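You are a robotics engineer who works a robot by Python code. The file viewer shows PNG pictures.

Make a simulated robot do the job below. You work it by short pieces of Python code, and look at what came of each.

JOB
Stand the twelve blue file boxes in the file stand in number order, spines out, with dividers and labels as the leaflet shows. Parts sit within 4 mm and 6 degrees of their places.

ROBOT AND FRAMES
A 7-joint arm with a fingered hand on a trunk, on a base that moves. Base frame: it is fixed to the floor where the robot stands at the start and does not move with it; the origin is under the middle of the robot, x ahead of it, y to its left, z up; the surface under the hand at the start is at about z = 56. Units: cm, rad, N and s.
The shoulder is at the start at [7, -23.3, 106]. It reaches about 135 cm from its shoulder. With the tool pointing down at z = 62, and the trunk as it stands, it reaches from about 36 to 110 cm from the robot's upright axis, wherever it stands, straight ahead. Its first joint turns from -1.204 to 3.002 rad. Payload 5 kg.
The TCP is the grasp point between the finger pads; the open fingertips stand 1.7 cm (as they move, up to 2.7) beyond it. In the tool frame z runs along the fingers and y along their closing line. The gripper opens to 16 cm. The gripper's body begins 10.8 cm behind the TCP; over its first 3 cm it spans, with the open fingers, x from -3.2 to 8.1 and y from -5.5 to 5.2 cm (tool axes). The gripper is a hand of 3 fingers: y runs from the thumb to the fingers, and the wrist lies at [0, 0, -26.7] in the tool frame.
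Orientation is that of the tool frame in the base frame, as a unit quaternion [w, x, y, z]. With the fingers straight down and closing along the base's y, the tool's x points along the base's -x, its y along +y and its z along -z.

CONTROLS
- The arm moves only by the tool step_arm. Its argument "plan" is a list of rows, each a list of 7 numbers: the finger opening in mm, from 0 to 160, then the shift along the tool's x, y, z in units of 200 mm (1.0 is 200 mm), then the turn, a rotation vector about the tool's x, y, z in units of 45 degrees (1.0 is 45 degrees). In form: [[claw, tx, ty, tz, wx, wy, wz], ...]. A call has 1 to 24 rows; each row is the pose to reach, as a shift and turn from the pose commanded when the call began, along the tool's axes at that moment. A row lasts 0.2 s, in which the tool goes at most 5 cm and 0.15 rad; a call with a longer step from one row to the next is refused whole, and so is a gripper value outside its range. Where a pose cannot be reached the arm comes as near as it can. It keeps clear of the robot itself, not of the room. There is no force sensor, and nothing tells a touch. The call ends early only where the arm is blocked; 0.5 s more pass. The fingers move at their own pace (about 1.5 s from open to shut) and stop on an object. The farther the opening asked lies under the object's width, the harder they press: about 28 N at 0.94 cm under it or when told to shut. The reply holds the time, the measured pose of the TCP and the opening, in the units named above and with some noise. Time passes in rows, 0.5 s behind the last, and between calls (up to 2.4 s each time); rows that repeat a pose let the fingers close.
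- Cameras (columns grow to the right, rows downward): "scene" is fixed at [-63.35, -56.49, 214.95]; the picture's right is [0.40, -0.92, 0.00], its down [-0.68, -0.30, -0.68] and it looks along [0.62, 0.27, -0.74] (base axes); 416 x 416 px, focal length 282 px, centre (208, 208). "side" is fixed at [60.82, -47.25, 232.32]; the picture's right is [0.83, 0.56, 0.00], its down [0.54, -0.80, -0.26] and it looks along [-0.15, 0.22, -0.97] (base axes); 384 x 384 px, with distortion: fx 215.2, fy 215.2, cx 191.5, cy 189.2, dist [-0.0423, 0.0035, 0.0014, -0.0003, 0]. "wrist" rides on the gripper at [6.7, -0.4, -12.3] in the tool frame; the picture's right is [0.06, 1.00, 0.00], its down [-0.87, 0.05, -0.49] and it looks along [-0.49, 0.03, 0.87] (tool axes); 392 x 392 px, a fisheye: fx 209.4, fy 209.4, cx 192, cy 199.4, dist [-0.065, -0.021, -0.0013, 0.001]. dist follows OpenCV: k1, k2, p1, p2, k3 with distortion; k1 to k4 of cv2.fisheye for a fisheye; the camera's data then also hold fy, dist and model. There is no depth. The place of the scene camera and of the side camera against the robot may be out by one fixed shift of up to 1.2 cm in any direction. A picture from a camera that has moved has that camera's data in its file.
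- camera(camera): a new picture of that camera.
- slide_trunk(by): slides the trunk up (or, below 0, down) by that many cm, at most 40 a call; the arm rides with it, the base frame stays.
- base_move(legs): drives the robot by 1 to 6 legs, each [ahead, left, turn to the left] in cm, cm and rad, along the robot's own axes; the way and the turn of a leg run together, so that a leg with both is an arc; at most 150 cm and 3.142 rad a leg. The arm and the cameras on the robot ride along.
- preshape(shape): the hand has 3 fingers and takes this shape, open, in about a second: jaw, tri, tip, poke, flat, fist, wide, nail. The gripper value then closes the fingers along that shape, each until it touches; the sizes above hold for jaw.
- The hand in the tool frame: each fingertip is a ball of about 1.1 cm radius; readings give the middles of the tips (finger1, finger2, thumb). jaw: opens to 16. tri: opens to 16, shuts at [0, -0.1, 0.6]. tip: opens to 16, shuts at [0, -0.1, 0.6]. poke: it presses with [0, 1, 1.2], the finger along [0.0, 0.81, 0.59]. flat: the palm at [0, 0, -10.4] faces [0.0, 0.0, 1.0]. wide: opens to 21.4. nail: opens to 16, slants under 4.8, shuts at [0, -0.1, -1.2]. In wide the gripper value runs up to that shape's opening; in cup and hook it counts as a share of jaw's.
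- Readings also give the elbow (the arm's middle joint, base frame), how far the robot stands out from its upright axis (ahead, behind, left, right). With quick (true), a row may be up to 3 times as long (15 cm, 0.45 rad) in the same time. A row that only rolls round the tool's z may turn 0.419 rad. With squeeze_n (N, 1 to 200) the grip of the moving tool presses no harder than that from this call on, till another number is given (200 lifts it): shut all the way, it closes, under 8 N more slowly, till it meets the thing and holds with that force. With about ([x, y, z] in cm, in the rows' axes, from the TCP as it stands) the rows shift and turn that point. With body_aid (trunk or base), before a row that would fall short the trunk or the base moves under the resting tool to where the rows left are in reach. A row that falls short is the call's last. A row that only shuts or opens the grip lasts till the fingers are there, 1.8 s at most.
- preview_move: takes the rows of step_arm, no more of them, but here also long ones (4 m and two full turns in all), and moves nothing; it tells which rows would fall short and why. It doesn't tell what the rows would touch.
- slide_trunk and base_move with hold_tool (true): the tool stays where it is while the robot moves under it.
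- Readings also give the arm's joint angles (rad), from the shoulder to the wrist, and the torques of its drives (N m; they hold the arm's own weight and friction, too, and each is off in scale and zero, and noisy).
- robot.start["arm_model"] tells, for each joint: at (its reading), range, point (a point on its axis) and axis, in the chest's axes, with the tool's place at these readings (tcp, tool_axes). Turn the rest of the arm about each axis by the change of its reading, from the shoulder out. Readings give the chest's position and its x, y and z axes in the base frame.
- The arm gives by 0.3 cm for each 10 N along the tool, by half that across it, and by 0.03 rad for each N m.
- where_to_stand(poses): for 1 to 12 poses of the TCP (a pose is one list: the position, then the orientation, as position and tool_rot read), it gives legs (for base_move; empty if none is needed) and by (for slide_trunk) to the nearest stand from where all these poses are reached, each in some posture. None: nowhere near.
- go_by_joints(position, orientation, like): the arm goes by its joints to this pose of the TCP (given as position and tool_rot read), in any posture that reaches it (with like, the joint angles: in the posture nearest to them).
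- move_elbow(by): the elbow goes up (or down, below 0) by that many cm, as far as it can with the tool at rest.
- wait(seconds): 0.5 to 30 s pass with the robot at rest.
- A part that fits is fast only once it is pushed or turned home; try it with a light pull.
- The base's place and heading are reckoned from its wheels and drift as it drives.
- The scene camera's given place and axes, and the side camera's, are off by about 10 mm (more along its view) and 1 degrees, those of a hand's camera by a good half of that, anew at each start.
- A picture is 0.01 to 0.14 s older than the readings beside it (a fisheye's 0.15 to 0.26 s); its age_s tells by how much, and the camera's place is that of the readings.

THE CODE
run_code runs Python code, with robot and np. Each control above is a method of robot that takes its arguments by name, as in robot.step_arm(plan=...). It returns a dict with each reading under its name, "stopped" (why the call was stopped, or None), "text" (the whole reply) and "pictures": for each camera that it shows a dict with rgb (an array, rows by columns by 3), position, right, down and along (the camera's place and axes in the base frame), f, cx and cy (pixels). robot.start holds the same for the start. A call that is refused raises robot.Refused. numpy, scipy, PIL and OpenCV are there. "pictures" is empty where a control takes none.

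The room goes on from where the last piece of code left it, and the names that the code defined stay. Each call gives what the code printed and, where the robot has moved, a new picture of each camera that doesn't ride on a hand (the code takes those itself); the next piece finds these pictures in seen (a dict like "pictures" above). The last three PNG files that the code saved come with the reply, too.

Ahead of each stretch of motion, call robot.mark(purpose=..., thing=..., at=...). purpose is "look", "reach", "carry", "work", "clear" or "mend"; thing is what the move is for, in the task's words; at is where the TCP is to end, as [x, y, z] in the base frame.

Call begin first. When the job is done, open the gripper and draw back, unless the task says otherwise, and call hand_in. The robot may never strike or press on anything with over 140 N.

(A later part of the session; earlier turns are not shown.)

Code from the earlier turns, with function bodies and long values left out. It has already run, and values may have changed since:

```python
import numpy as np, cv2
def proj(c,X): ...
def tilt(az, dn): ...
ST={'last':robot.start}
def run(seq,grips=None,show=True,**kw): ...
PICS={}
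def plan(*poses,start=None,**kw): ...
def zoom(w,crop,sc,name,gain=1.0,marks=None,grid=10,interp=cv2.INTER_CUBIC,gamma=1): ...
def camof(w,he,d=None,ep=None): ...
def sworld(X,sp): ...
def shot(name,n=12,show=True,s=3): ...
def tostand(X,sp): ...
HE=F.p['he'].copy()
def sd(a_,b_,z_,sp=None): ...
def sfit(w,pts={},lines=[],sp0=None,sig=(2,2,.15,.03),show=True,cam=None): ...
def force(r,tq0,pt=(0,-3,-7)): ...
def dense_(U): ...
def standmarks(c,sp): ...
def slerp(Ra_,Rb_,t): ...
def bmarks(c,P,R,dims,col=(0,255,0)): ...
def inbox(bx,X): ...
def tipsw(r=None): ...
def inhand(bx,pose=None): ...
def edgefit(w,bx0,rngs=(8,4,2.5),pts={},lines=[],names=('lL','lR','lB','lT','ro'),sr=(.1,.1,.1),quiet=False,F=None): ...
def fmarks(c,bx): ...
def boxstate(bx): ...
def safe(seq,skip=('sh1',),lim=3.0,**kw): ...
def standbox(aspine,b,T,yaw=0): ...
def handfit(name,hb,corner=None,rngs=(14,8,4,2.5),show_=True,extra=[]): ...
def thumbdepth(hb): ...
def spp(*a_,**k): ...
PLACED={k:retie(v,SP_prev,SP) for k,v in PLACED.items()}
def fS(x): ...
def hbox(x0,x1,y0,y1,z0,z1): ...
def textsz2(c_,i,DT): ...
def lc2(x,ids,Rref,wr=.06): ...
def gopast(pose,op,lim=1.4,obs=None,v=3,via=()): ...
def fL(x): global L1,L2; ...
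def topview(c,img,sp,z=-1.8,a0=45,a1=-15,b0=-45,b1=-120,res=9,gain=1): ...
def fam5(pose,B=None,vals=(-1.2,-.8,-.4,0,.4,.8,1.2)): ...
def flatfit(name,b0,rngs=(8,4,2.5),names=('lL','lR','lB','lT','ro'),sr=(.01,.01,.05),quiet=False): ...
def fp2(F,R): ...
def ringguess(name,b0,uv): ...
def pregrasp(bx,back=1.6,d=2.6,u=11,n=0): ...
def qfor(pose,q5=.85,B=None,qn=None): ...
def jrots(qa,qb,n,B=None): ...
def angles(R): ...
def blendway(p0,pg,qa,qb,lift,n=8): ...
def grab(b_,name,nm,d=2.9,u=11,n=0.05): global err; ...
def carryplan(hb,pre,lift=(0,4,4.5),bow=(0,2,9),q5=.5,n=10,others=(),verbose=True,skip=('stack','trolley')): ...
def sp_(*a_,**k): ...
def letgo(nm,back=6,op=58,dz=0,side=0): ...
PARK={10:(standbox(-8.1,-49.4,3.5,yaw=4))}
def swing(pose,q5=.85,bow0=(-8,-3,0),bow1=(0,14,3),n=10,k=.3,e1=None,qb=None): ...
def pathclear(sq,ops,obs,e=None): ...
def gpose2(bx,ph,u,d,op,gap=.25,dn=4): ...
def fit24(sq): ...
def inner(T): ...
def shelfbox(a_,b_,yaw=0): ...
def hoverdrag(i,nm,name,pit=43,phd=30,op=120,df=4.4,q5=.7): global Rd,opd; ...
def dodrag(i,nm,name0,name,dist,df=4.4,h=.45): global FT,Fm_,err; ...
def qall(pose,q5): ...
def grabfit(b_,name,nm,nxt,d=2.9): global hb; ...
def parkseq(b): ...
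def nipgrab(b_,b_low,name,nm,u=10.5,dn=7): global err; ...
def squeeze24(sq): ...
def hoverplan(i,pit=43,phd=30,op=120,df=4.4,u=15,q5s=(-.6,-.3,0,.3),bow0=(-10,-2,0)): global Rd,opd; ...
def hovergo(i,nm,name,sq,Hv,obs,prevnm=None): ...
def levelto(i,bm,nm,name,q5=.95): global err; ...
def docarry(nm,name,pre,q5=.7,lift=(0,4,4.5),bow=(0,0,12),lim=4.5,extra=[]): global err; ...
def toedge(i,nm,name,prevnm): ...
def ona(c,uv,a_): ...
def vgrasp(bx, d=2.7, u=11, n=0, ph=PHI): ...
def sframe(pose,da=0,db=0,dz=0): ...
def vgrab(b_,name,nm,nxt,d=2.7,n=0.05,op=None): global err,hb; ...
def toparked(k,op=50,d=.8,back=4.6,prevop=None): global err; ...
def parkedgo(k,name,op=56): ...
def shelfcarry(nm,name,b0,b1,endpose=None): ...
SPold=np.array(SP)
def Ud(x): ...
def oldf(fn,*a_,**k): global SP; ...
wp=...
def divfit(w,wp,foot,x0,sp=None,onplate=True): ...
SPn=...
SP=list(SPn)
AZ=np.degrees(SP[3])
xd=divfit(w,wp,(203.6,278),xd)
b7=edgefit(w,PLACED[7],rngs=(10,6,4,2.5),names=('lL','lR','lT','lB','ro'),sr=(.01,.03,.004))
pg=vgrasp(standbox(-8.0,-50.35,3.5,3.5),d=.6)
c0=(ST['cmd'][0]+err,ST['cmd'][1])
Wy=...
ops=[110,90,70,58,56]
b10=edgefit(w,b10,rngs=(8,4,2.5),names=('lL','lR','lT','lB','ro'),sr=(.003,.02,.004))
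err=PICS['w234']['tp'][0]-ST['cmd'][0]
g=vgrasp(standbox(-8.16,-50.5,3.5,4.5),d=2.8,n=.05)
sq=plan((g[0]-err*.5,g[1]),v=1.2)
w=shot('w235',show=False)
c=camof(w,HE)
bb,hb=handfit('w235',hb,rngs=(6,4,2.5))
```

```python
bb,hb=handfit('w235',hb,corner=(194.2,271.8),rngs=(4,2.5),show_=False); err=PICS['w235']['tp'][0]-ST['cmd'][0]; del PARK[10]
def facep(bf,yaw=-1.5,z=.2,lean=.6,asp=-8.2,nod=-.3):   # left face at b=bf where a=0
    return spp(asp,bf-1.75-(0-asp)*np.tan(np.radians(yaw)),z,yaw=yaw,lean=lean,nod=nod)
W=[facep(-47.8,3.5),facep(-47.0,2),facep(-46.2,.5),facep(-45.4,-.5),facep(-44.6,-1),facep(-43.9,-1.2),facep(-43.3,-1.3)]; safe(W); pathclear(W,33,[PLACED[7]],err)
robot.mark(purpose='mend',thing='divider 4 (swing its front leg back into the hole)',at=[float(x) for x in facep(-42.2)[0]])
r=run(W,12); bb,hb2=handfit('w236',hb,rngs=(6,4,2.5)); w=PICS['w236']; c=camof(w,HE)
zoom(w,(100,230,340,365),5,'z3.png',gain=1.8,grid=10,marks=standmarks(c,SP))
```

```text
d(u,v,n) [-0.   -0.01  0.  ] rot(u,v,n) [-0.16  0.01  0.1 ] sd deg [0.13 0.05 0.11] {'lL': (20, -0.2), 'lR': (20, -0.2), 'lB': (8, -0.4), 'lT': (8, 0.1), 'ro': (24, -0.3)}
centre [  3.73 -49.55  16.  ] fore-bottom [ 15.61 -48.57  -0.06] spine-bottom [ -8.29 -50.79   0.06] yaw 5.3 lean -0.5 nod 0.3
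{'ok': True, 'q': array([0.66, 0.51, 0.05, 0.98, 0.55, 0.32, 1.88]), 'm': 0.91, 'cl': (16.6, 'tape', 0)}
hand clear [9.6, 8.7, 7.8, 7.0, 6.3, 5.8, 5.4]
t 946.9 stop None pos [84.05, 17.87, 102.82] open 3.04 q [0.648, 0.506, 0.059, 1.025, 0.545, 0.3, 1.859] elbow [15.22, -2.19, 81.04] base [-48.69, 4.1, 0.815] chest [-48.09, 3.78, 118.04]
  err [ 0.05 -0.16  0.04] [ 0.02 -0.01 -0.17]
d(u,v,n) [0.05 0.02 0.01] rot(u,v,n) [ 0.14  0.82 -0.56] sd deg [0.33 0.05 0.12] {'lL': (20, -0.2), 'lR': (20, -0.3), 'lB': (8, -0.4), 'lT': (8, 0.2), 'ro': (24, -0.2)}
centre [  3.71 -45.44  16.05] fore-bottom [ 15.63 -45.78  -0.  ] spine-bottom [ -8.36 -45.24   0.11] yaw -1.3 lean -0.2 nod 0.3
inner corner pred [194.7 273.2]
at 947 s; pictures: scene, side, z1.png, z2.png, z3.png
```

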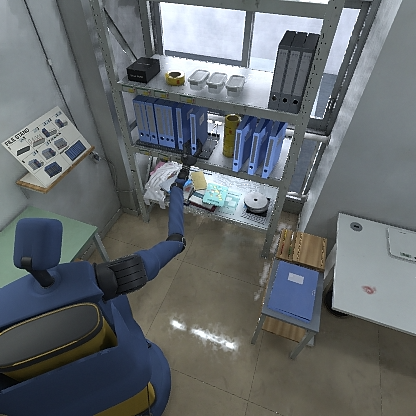

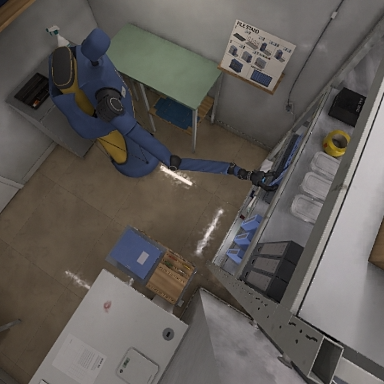

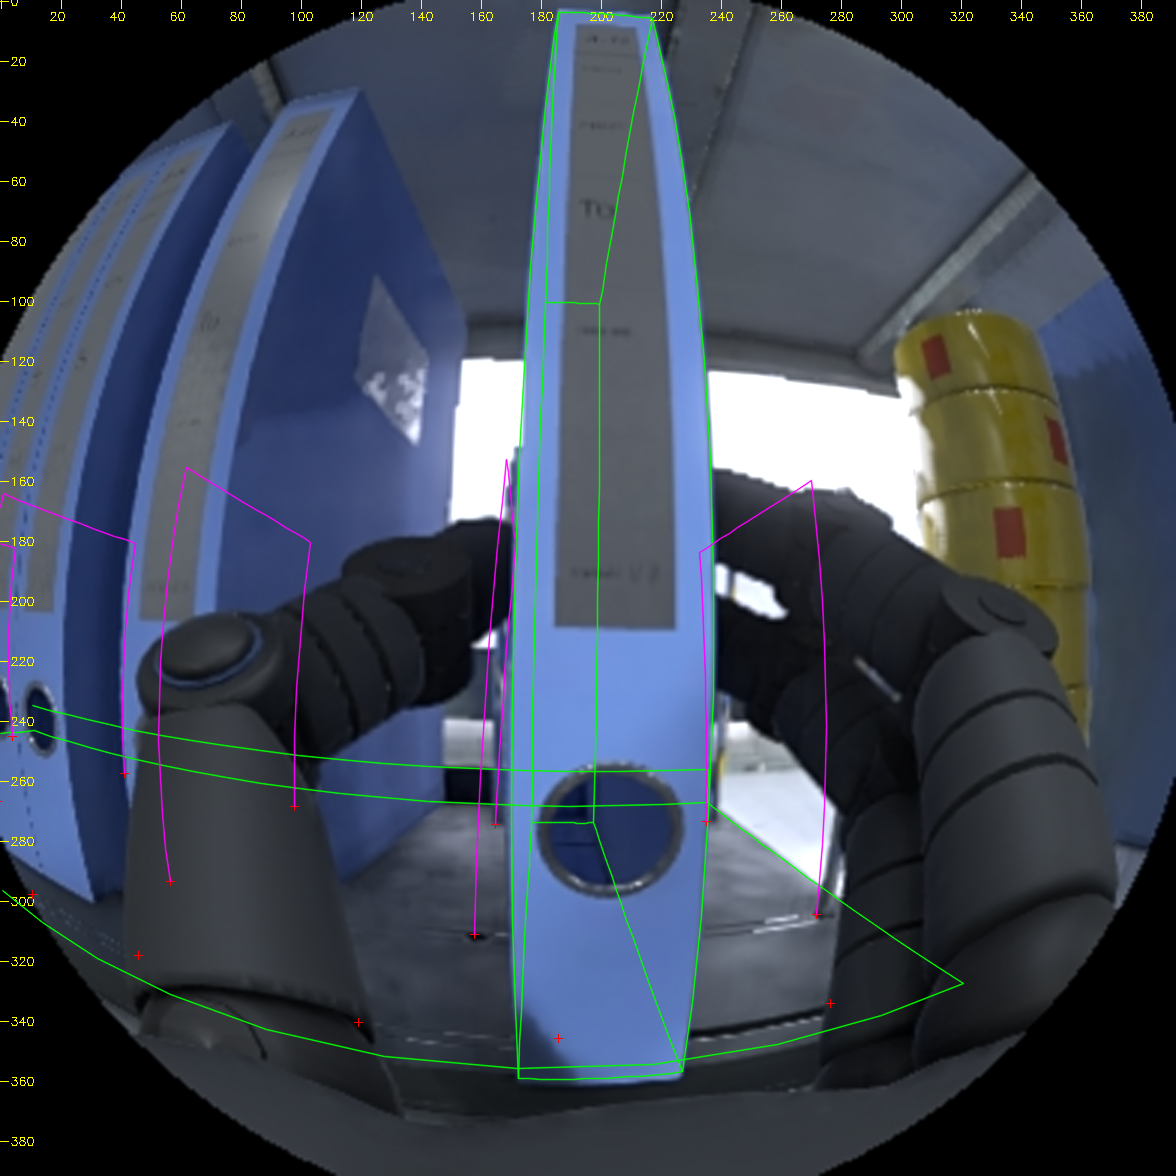

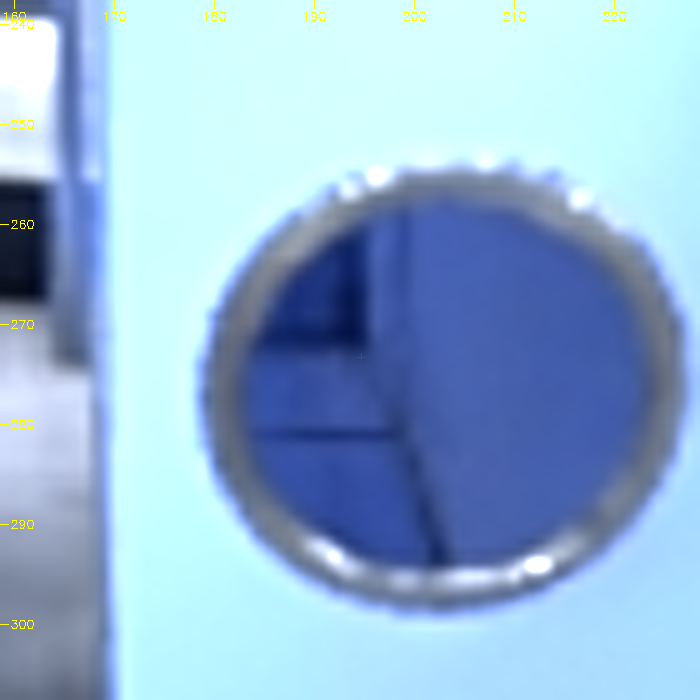

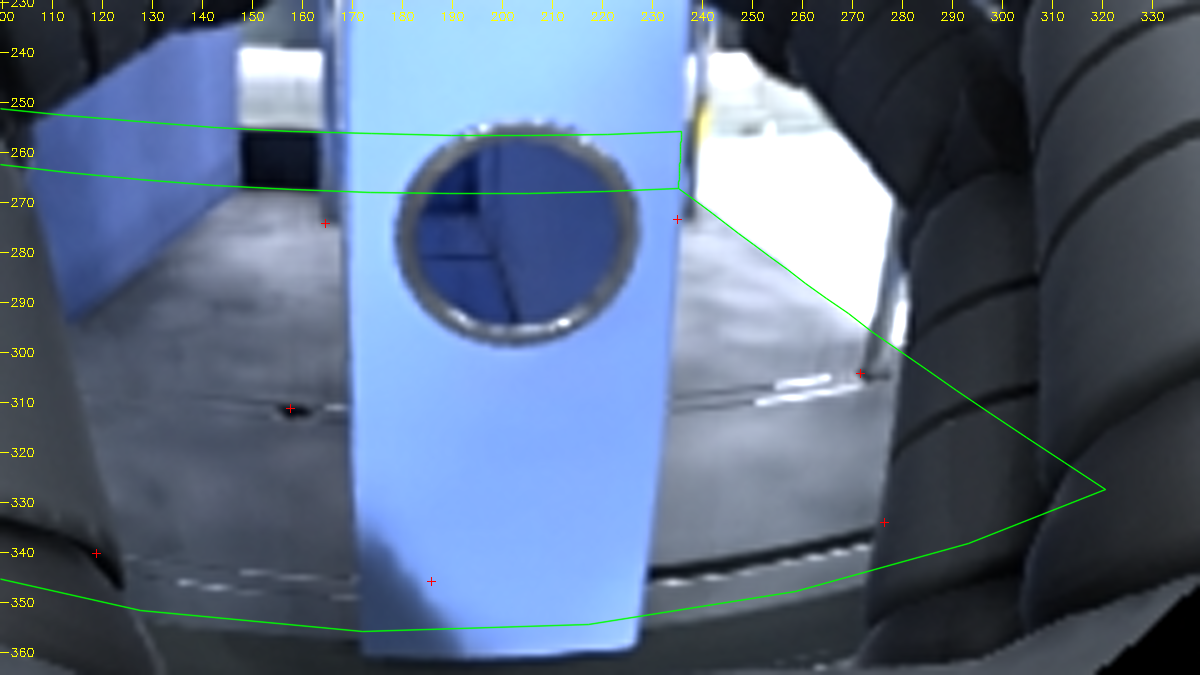

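```python
bb,hb=handfit('w236',hb2,corner=(195.2,272.6),rngs=(4,2.5),show_=False); err=PICS['w236']['tp'][0]-ST['cmd'][0]
tq0=np.array(ST['last']['joint torques'])
W=[facep(b_,-1.3,z=.15,lean=.4,asp=-8.3,nod=0) for b_ in (-43.3,-42.95,-42.7,-42.5,-42.35,-42.25)]; safe(W)
r=run(W,12); print(force(r,tq0,np.zeros(3))[0]); bb,hb2=handfit('w237',hb,rngs=(6,4,2.5),show_=False); w=PICS['w237']; c=camof(w,HE)
zoom(w,(130,130,210,330),6,'z1.png',gain=1.4,grid=10,marks=standmarks(c,SP)[-1:]); zoom(PICS['w236'],(130,130,210,330),6,'z2.png',gain=1.4,grid=10)
ic=proj(c,bb[0]+bb[1]@np.array(inner(3.5)))[0]; print(ic); x0,y0=int(ic[0])-35,int(ic[1])-35; zoom(w,(x0,y0,x0+70,y0+70),8,'z3.png',marks=[(ic,(255,0,0))],gain=2.3)
```

```text
d(u,v,n) [-0.   -0.02  0.  ] rot(u,v,n) [-0.18  0.01  0.1 ] sd deg [0.13 0.05 0.11] {'lL': (20, -0.3), 'lR': (20, -0.3), 'lB': (8, -0.5), 'lT': (8, 0.1), 'ro': (24, -0.2)}
centre [  3.71 -45.48  16.07] fore-bottom [ 15.66 -45.86   0.04] spine-bottom [ -8.33 -45.24   0.11] yaw -1.5 lean -0.3 nod 0.2
{'ok': True, 'q': array([0.67, 0.49, 0.07, 0.97, 0.54, 0.33, 1.86]), 'm': 0.89, 'cl': (20.8, 'tape', 0)}
t 948.4 stop None pos [84.04, 19.22, 102.86] open 3.06 q [0.665, 0.487, 0.058, 1.009, 0.553, 0.312, 1.848] elbow [15.38, -1.07, 81.6] base [-48.7, 4.09, 0.815] chest [-48.07, 3.77, 118.04]
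  err [ 0.17 -0.11  0.03] [-0.32  0.07 -0.37]
[4.4 3.2 2.6]
d(u,v,n) [0.02 0.03 0.01] rot(u,v,n) [ 0.11  0.72 -0.38] sd deg [0.32 0.05 0.12] {'lL': (20, -0.2), 'lR': (20, -0.2), 'lB': (8, -0.4), 'lT': (8, 0.1), 'ro': (24, -0.3)}
centre [  3.72 -44.09  16.08] fore-bottom [ 15.6  -44.56  -0.01] spine-bottom [ -8.39 -43.96   0.16] yaw -1.4 lean -0.6 nod 0.4
[195.7 273.8]
at 948 s; pictures: scene, side, z1.png, z2.png, z3.png
```

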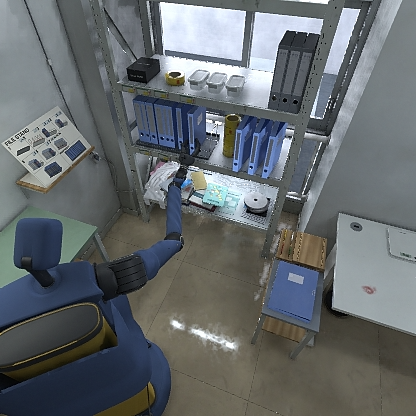

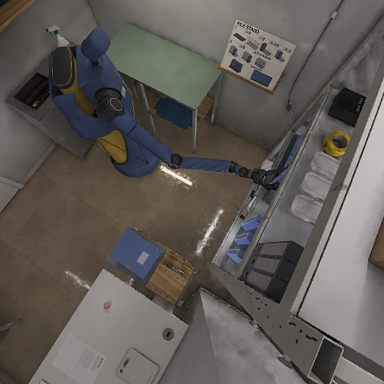

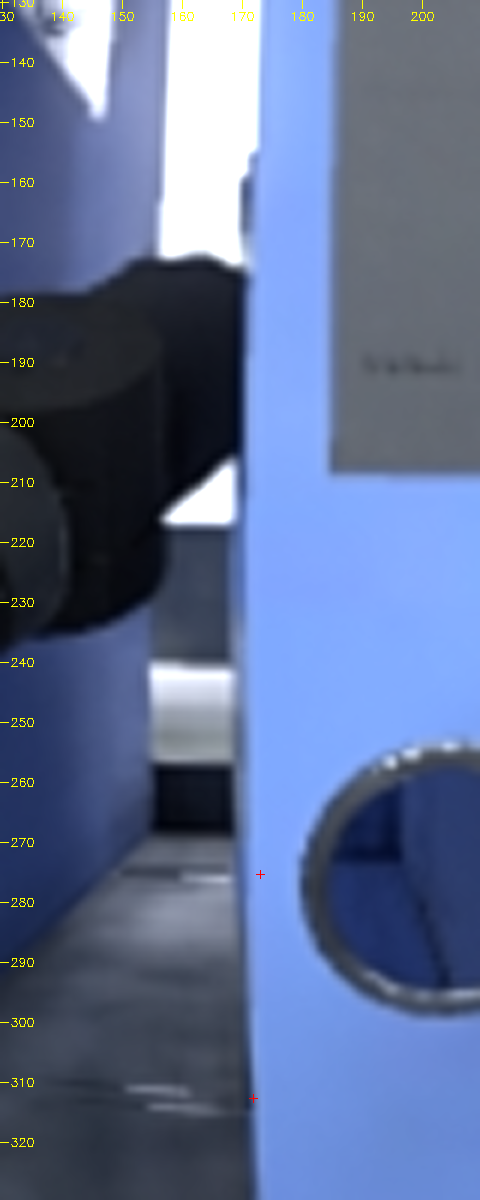

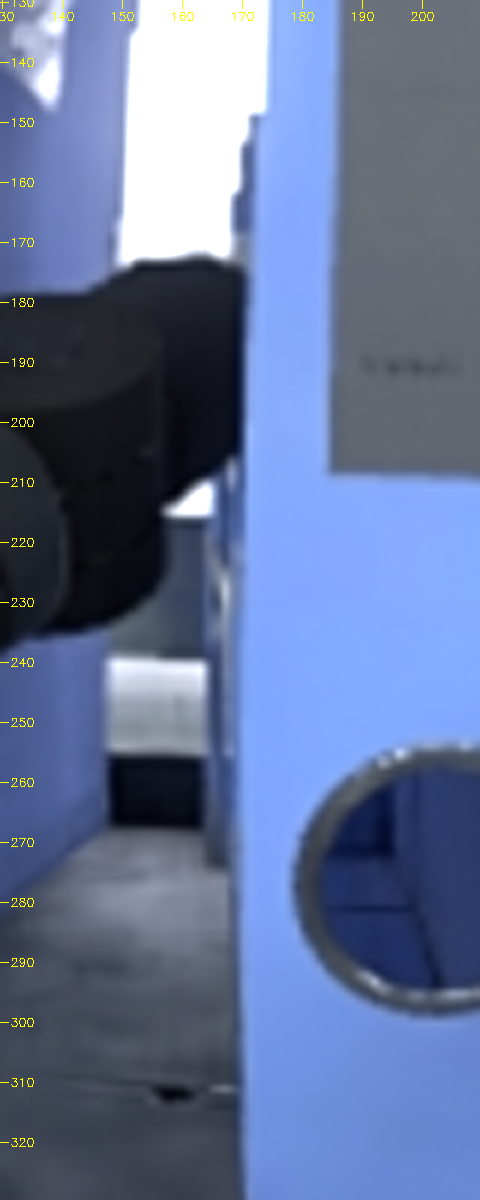

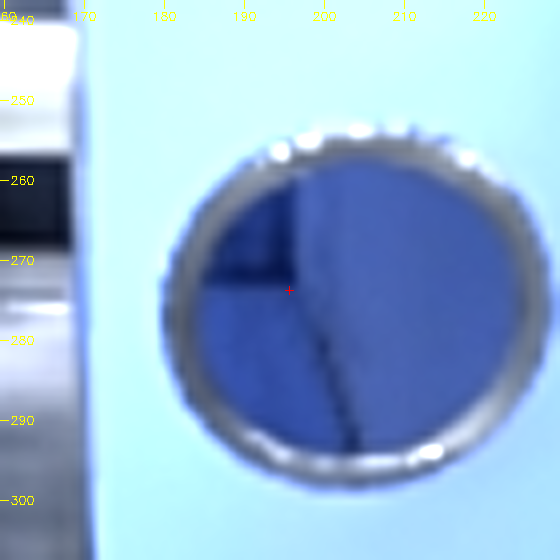

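```python
for nm_ in ('w236','w237'):
    c=camof(PICS[nm_],HE)
    for lab,x in (('seated',[0,-42,-1.55,0,0,0]),('raised',[-.05,-42.15 if nm_=='w237' else -43.4,0,0,np.radians(5.4),0 if nm_=='w237' else .09])):
        P=proj(c,dense_(Ud(np.array(x)))); print(nm_,lab,P[P[:,1].argmin()].round(1))
```

```text
w236 seated [160.8 158.1]
w236 raised [172.7 150.8]
w237 seated [173.6 159.1]
w237 raised [175.5 151.6]
at 948 s; pictures: none, as the robot has not moved
```

```python
hb=hb2; err=PICS['w237']['tp'][0]-ST['cmd'][0]
W=[spp(-8.3,-44.8,.25,yaw=-1.3,nod=0),spp(-8.2,-46.5,.3,yaw=-1,nod=0),spp(-8.1,-48.5,.3,yaw=-.5,nod=0),spp(-8.0,-49.7,.2,yaw=0,nod=.1),spp(-8.0,-50.0,-.05,yaw=0,nod=.4)]; safe(W)
robot.mark(purpose='mend',thing='file box A-10 (back to its waiting place)',at=[float(x) for x in W[-1][0]])
r=run(W,12); bb,hb2=handfit('w238',hb,rngs=(6,4,2.5)); w=PICS['w238']; c=camof(w,HE)
zoom(w,(90,130,200,330),6,'z3.png',gain=1.5,grid=10,marks=[(proj(c,Ud(np.array([0,-42,-1.55,0,0,0]))),(255,0,255))])
```

```text
{'ok': True, 'q': array([0.62, 0.55, 0.11, 1.  , 0.49, 0.33, 1.92]), 'm': 0.89, 'cl': (17.0, 'tape', 4)}
t 949.8 stop None pos [84.83, 13.33, 102.85] open 3.06 q [0.606, 0.553, 0.093, 1.038, 0.511, 0.304, 1.932] elbow [15.35, -5.76, 81.1] base [-48.7, 4.1, 0.817] chest [-48.1, 3.84, 117.99]
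  err [-0.03  0.02  0.23] [ 0.12 -0.14  0.39]
d(u,v,n) [ 0.03 -0.01 -0.09] rot(u,v,n) [ 0.11 -1.52 -0.16] sd deg [0.31 0.05 0.12] {'lL': (20, -0.2), 'lR': (20, -0.2), 'lB': (8, -0.3), 'lT': (8, 0.1), 'ro': (24, -0.3)}
centre [  4.03 -49.84  16.08] fore-bottom [ 15.91 -49.26   0.01] spine-bottom [ -8.08 -49.51   0.17] yaw 0.6 lean 1.6 nod 0.4
inner corner pred [193.3 274.3]
at 950 s; pictures: scene, side, z1.png, z2.png, z3.png
```

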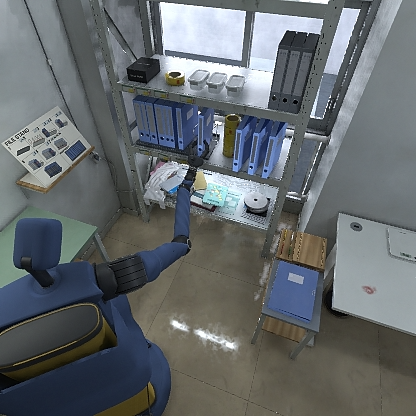

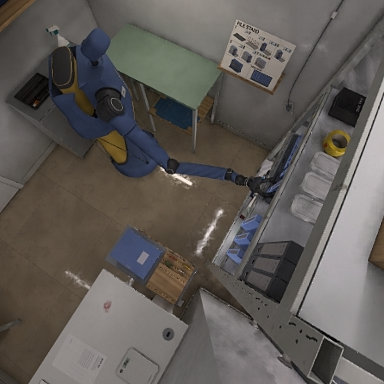

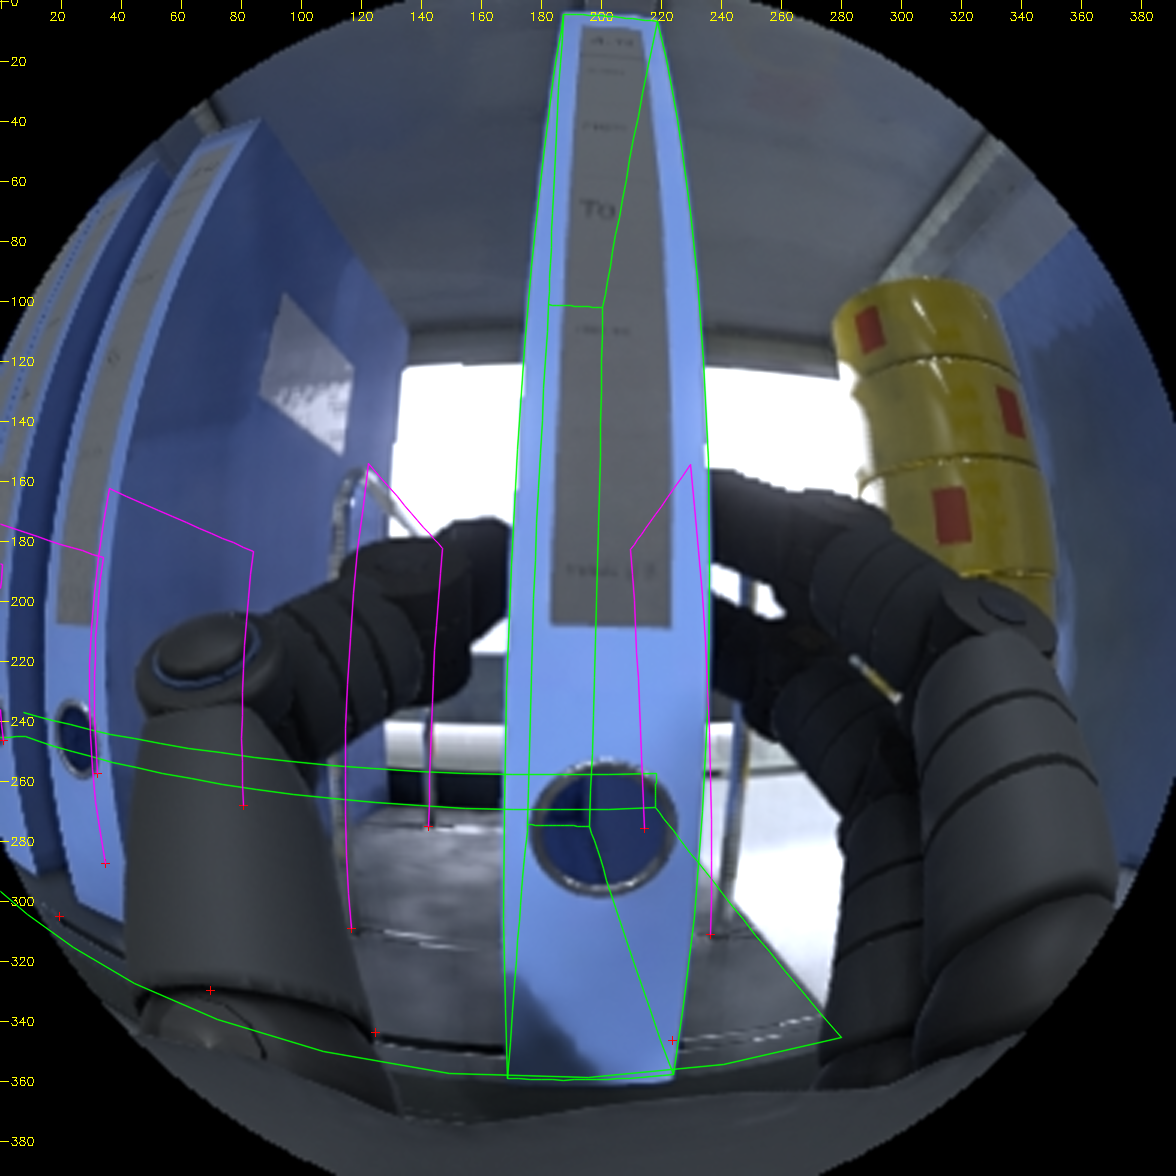

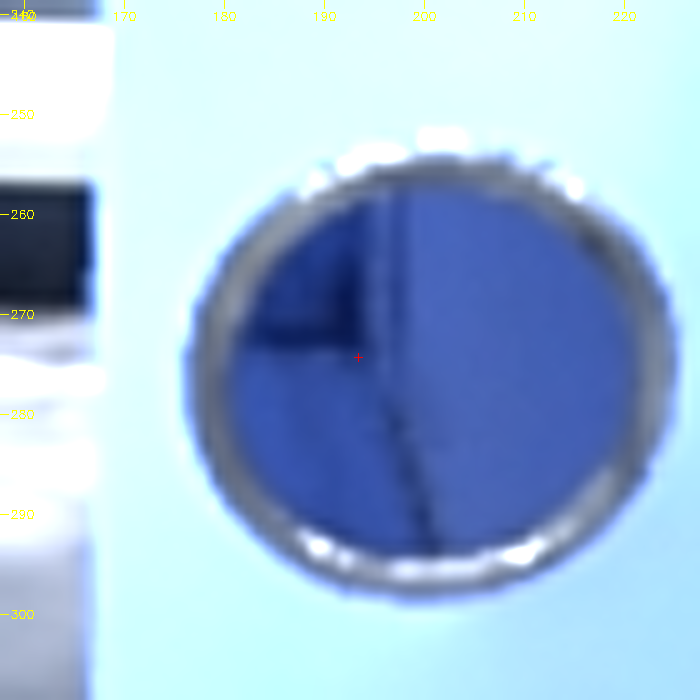

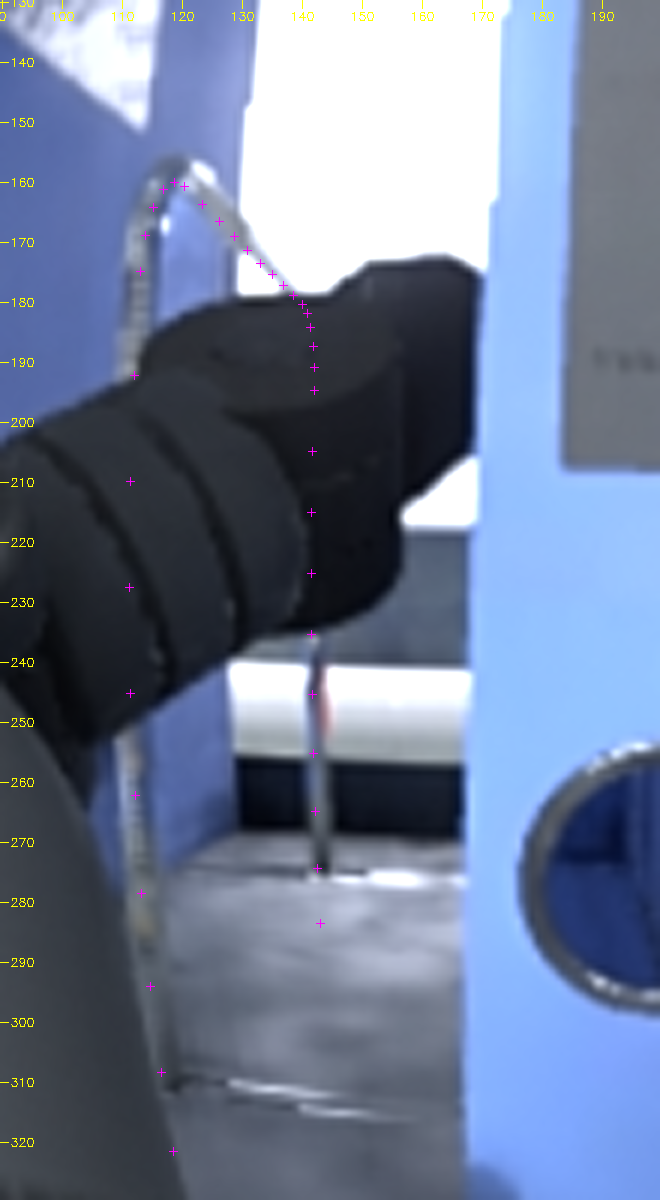

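```python
hb=hb2; c1=spp(-8.0,-50.1,-.05,yaw=0,lean=-.5,nod=.4); Rv=tilt(AZ,-32); tgt=(sd(-14,-48,10.6,SP),Rv); PARK[10]=standbox(-8.05,-50.0,3.5,3)
W=[sframe(c1,-2.5,.1),(sframe(c1,-5.5,.5)[0],slerp(c1[1],Rv,.5)),tgt]
sq=[c1,c1]+W+[tgt]; ops=[12,56,70,90,110,110]; safe(sq); pathclear(sq[1:],ops[1:],list(PARK.values())+list(PLACED.values()),np.zeros(3))
robot.mark(purpose='clear',thing='file box A-10',at=[float(x) for x in tgt[0]])
r=run(sq,ops); w=shot('w239',show=False); c=camof(w,HE)
zoom(w,(60,30,330,330),3.8,'z1.png',marks=standmarks(c,SP),gain=1.4,grid=20)
zoom(w,(130,145,260,295),8,'z2.png',gain=1.4,grid=5,marks=[(proj(c,Ud(np.array([0,b_,-1.55,l_,0,0]))),(255,0,255)) for b_,l_ in ((-42,0),(-54,.05))])
```

```text
{'ok': True, 'q': array([0.41, 0.55, 0.12, 1.35, 0.52, 0.1 , 1.86]), 'm': 0.94, 'cl': (16.7, 'tape', 0)}
hand clear [1.1, 1.7, 2.7, 4.5, 4.5]
t 952.3 stop None pos [76.13, 13.96, 102.41] open 10.84 q [0.405, 0.562, 0.091, 1.375, 0.548, 0.075, 1.857] elbow [10.14, -11.7, 75.97] base [-48.69, 4.1, 0.815] chest [-48.19, 3.83, 118.08]
  err [-0.17 -0.24 -0.13] [-0.12  0.1  -0.04]
at 952 s; pictures: scene, side, z1.png, z2.png
```

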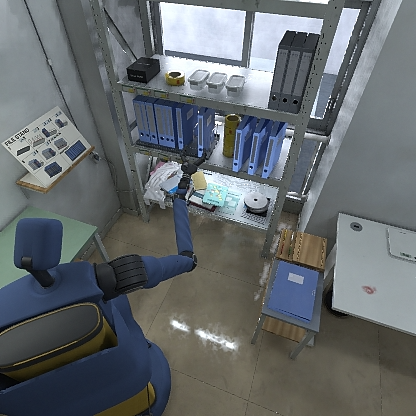

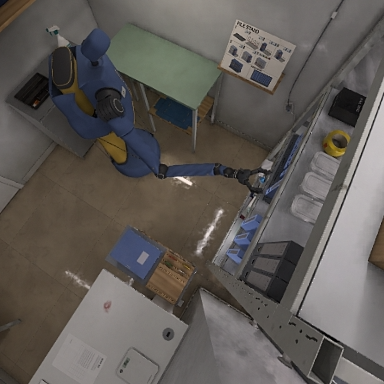

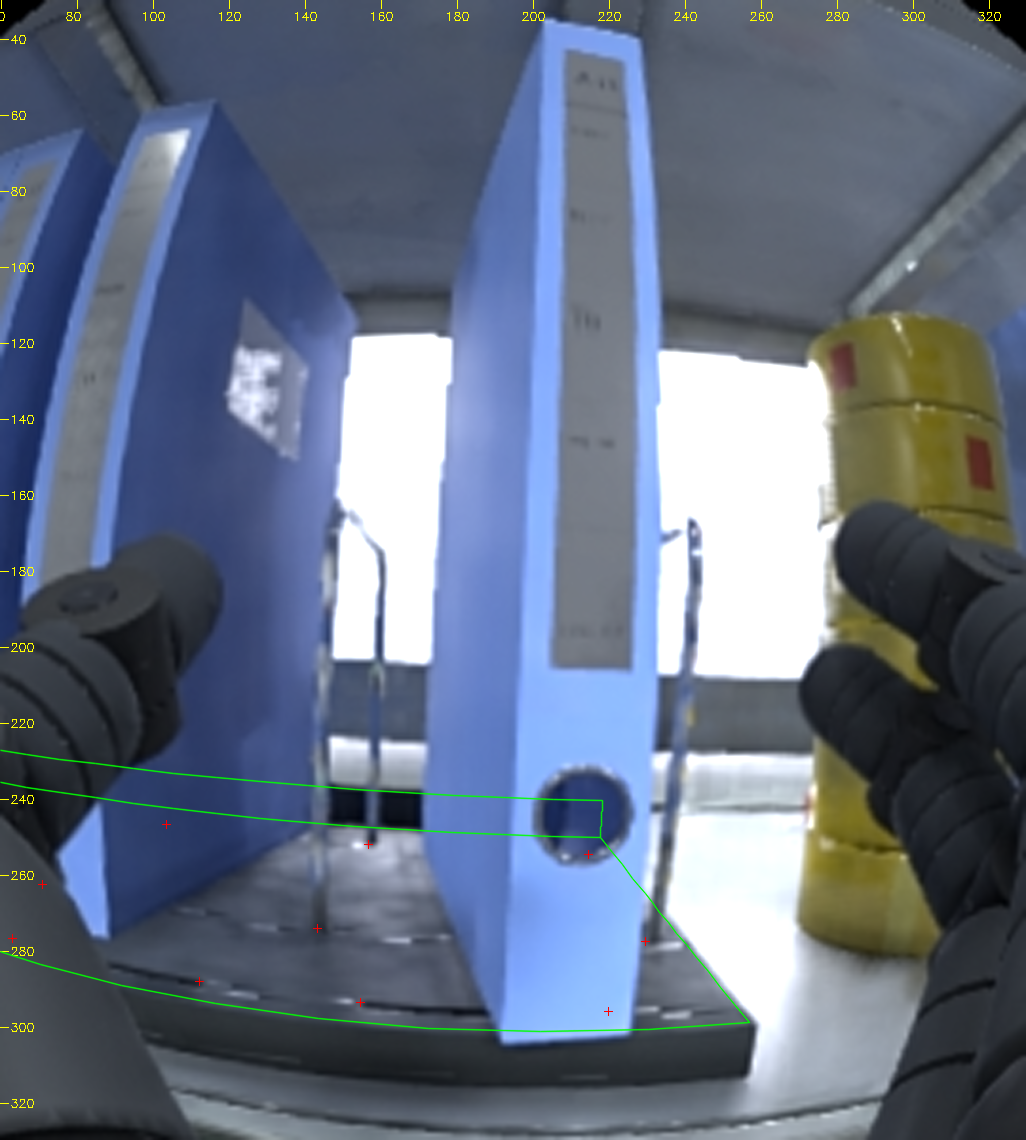

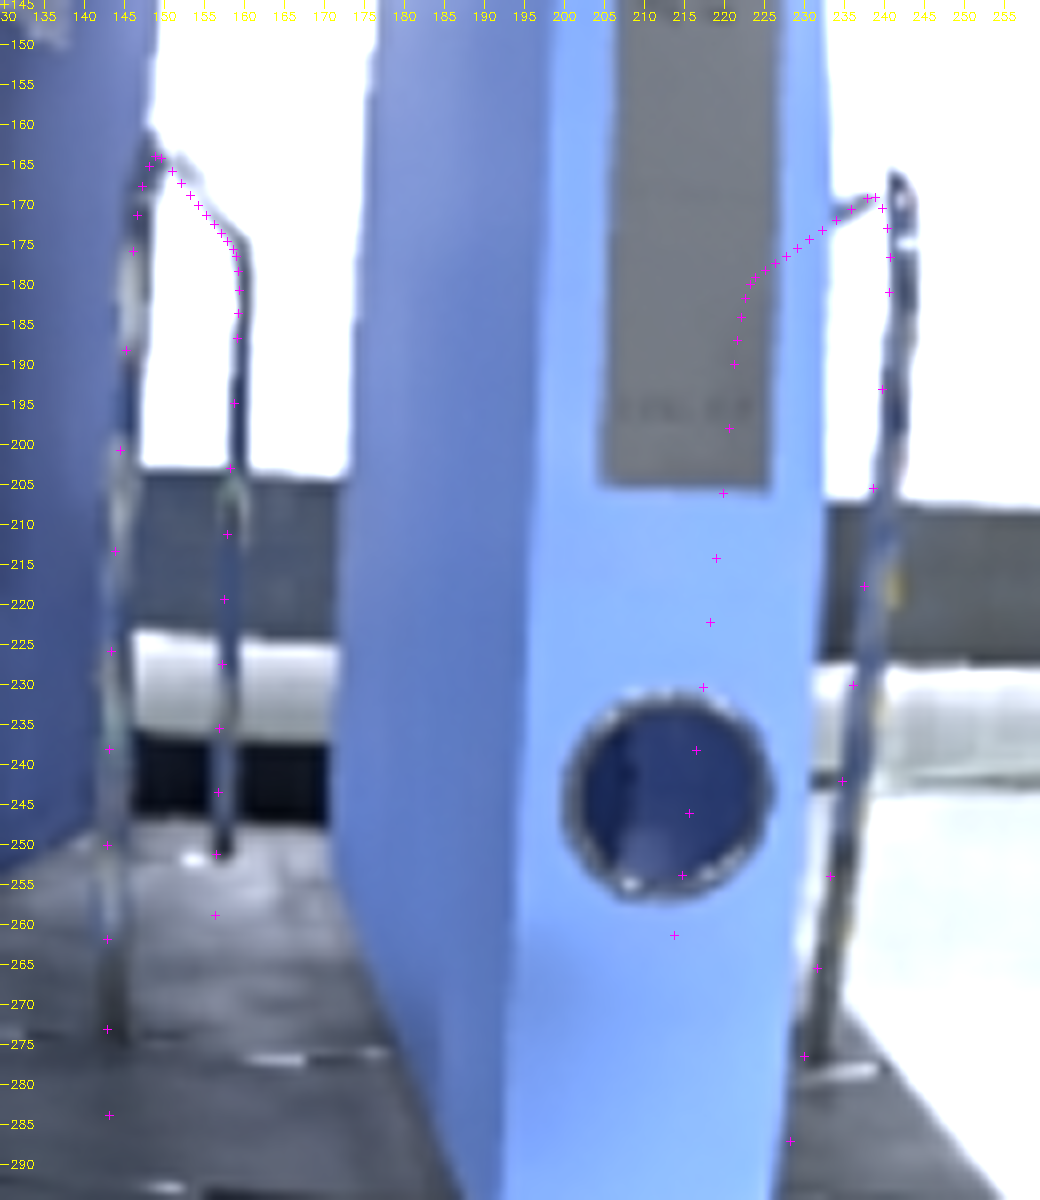

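```python
PARK[10]=standbox(-8.05,-50.1,3.5,6)
def parkedgo(k,name,op=56):
    bx,pg,sq,ops,cl=oldf(toparked,k,op=op,d=.4); assert cl>.6; nm='A-%02d'%k
    robot.mark(purpose='reach',thing='file box '+nm,at=[float(x) for x in pg[0]])
    r=run(sq,ops); w=shot(name,show=False); c=camof(w,HE)
    b_=edgefit(w,bx,rngs=(10,6,4,2.5),names=('lL','lR','lT','lB','ro'),sr=(.002,.02,.004)); oldf(boxstate,b_); print(inbox(b_,tipsw()).tolist())
    zoom(w,(0,0,392,392),2.5,'z1.png',marks=fmarks(c,b_)+bmarks(c,*b_),gain=1.3,grid=20)
    ic=proj(c,b_[0]+b_[1]@np.array(inner(3.5)))[0]; print('inner corner pred',ic.round(1)); x0,y0=int(ic[0])-35,int(ic[1])-35; zoom(w,(x0,y0,x0+70,y0+70),8,'z2.png',marks=[(ic,(255,0,0))],gain=1.8)
    return b_
bx,pg,sq,ops,cl=oldf(toparked,8,op=56,d=.4); print([oldf(lambda: tostand(p_,SP))[0].round(1).tolist() for p_,R_ in sq],ops)
```

```text
{'ok': True, 'q': array([0.16, 0.76, 0.38, 1.24, 0.45, 0.26, 2.15]), 'm': 0.85, 'cl': (17.8, 'tape', 9)}
hand clear [6.7, 7.7, 6.8, 8.7, 6.9, 4.2, 2.9, 2.1, 1.1, 1.2]
10 0.44940140703517595 0.5525427135678391 17.7
[[-14.6, -48.7, 10.4], [-14.6, -51.6, 10.3], [-14.7, -55.7, 10.1], [-16.0, -59.8, 9.9], [-16.7, -64.1, 9.7], [-16.7, -68.4, 9.4], [-16.4, -72.7, 9.2], [-15.3, -76.8, 9.0], [-12.6, -77.7, 9.0], [-11.1, -77.8, 9.0]] [np.float64(110.0), np.float64(110.0), np.float64(110.0), np.float64(96.5), np.float64(83.0), np.float64(69.5), np.float64(56.0), np.float64(56.0), np.float64(56.0), np.float64(56.0)]
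at 952 s; pictures: none, as the robot has not moved
```

```python
b8=parkedgo(8,'w240')
```

```text
{'ok': True, 'q': array([0.16, 0.76, 0.38, 1.24, 0.45, 0.26, 2.15]), 'm': 0.85, 'cl': (17.8, 'tape', 9)}
hand clear [6.7, 7.7, 6.8, 8.7, 6.9, 4.2, 2.9, 2.1, 1.1, 1.2]
10 0.44940140703517595 0.5525427135678391 17.7
t 955.4 stop None pos [79.91, -14.53, 101.0] open 5.68 q [0.155, 0.749, 0.374, 1.276, 0.456, 0.241, 2.14] elbow [8.2, -27.33, 78.93] base [-48.69, 4.1, 0.815] chest [-48.05, 3.6, 118.13]
  err [ 0.12  0.19 -0.15] [0.06 0.18 0.17]
d(u,v,n) [-0.03 -0.41 -0.66] rot(u,v,n) [ 0.01  0.08 -0.38] sd deg [0.12 0.07 0.18] {'lL': (20, -0.5), 'lR': (20, -0.6), 'lB': (8, -0.6), 'lT': (8, 0.1), 'ro': (24, -0.2)}
centre [  1.26 -77.4   14.09] fore-bottom [ 13.15 -77.42  -1.99] spine-bottom [-10.85 -77.42  -1.83] yaw 0.0 lean -0.1 nod 0.4
[[12.3, -0.5, 2.3], [9.8, 1.2, 2.2], [10.9, 0.2, -5.5]]
inner corner pred [193.1 268.6]
at 955 s; pictures: scene, side, z1.png, z2.png
```

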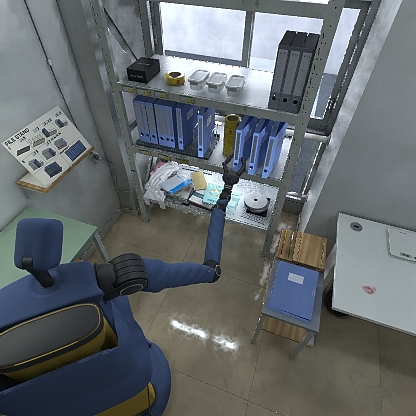

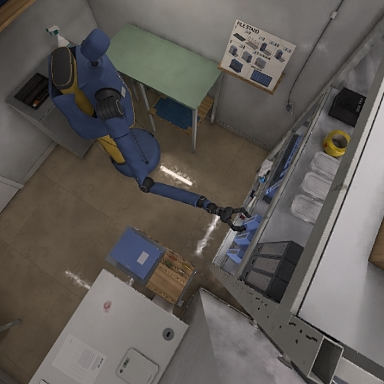

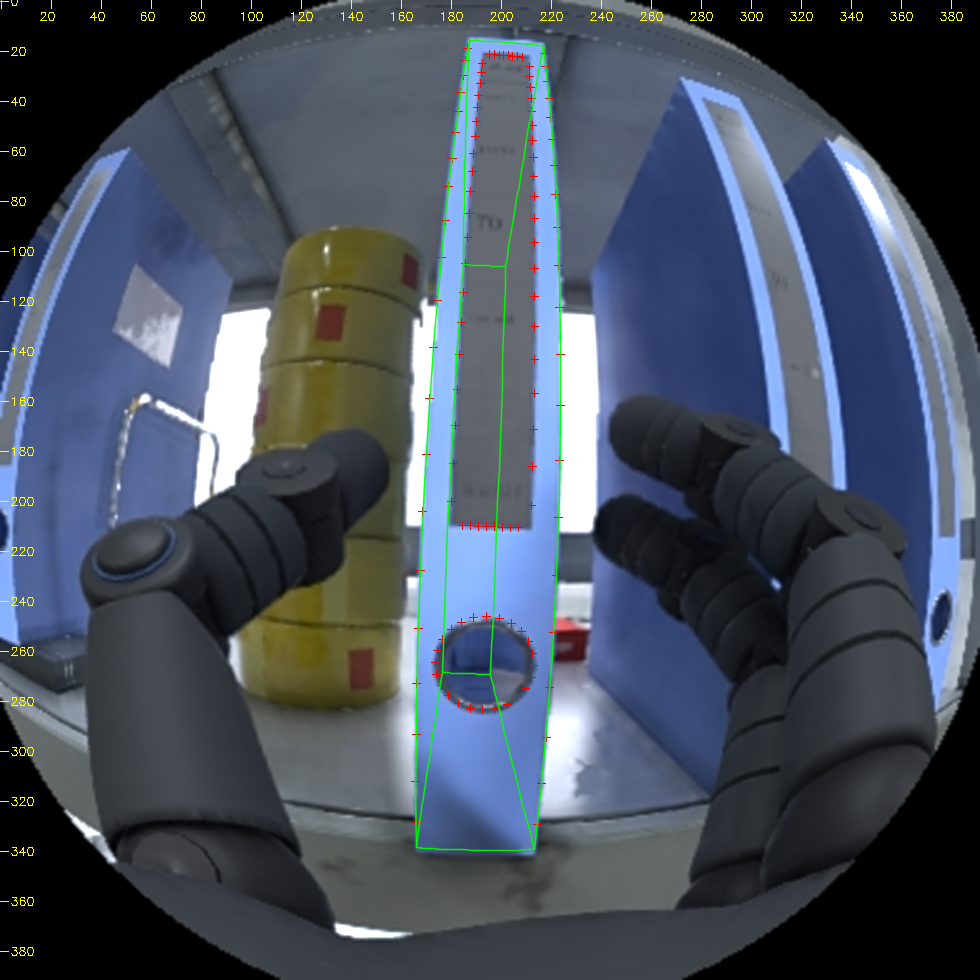

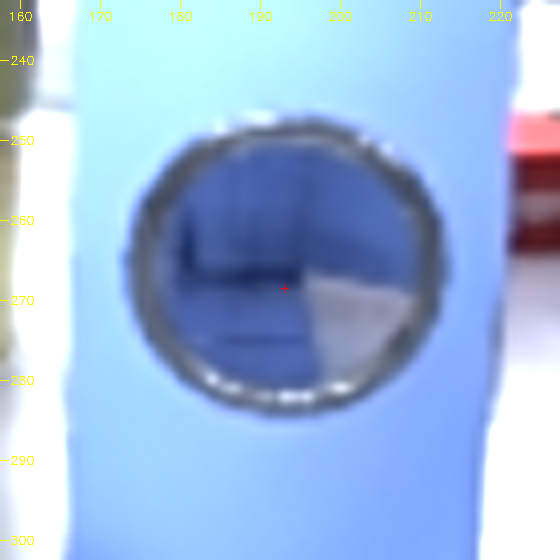

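```python
bb,hb=oldf(vgrab,b8,'w240','A-08','w241',d=2.1); print(thumbdepth(hb),inbox(bb,tipsw()).tolist()); del PARK[8]
```

```text
{'ok': True, 'q': array([0.21, 0.76, 0.37, 1.18, 0.42, 0.29, 2.14]), 'm': 0.85, 'cl': (16.0, 'tape', 1)}
t 957.9 stop None pos [81.5, -14.26, 101.11] open 3.44 q [0.197, 0.757, 0.358, 1.223, 0.436, 0.26, 2.14] elbow [9.49, -26.06, 79.58] base [-48.69, 4.1, 0.815] chest [-48.07, 3.62, 118.14]
  err [-0.11  0.24  0.03] [-0.05  0.21  0.27]
d(u,v,n) [-0.03  0.27  0.09] rot(u,v,n) [ 0.1   0.14 -0.14] sd deg [0.31 0.06 0.14] {'lL': (20, -0.5), 'lR': (20, -0.5), 'lB': (8, -0.5), 'lT': (8, 0.3), 'ro': (24, -0.2)}
centre [  1.   -77.45  14.03] fore-bottom [ 12.85 -77.48  -2.08] spine-bottom [-11.15 -77.53  -1.86] yaw 0.1 lean -0.2 nod 0.5
inner corner pred [194.5 270.7]
2.0989432755961595 [[12.4, 1.2, 0.8], [9.8, 3.1, 0.8], [11.0, 2.1, -4.3]]
at 958 s; pictures: scene, side, z1.png, z2.png
```

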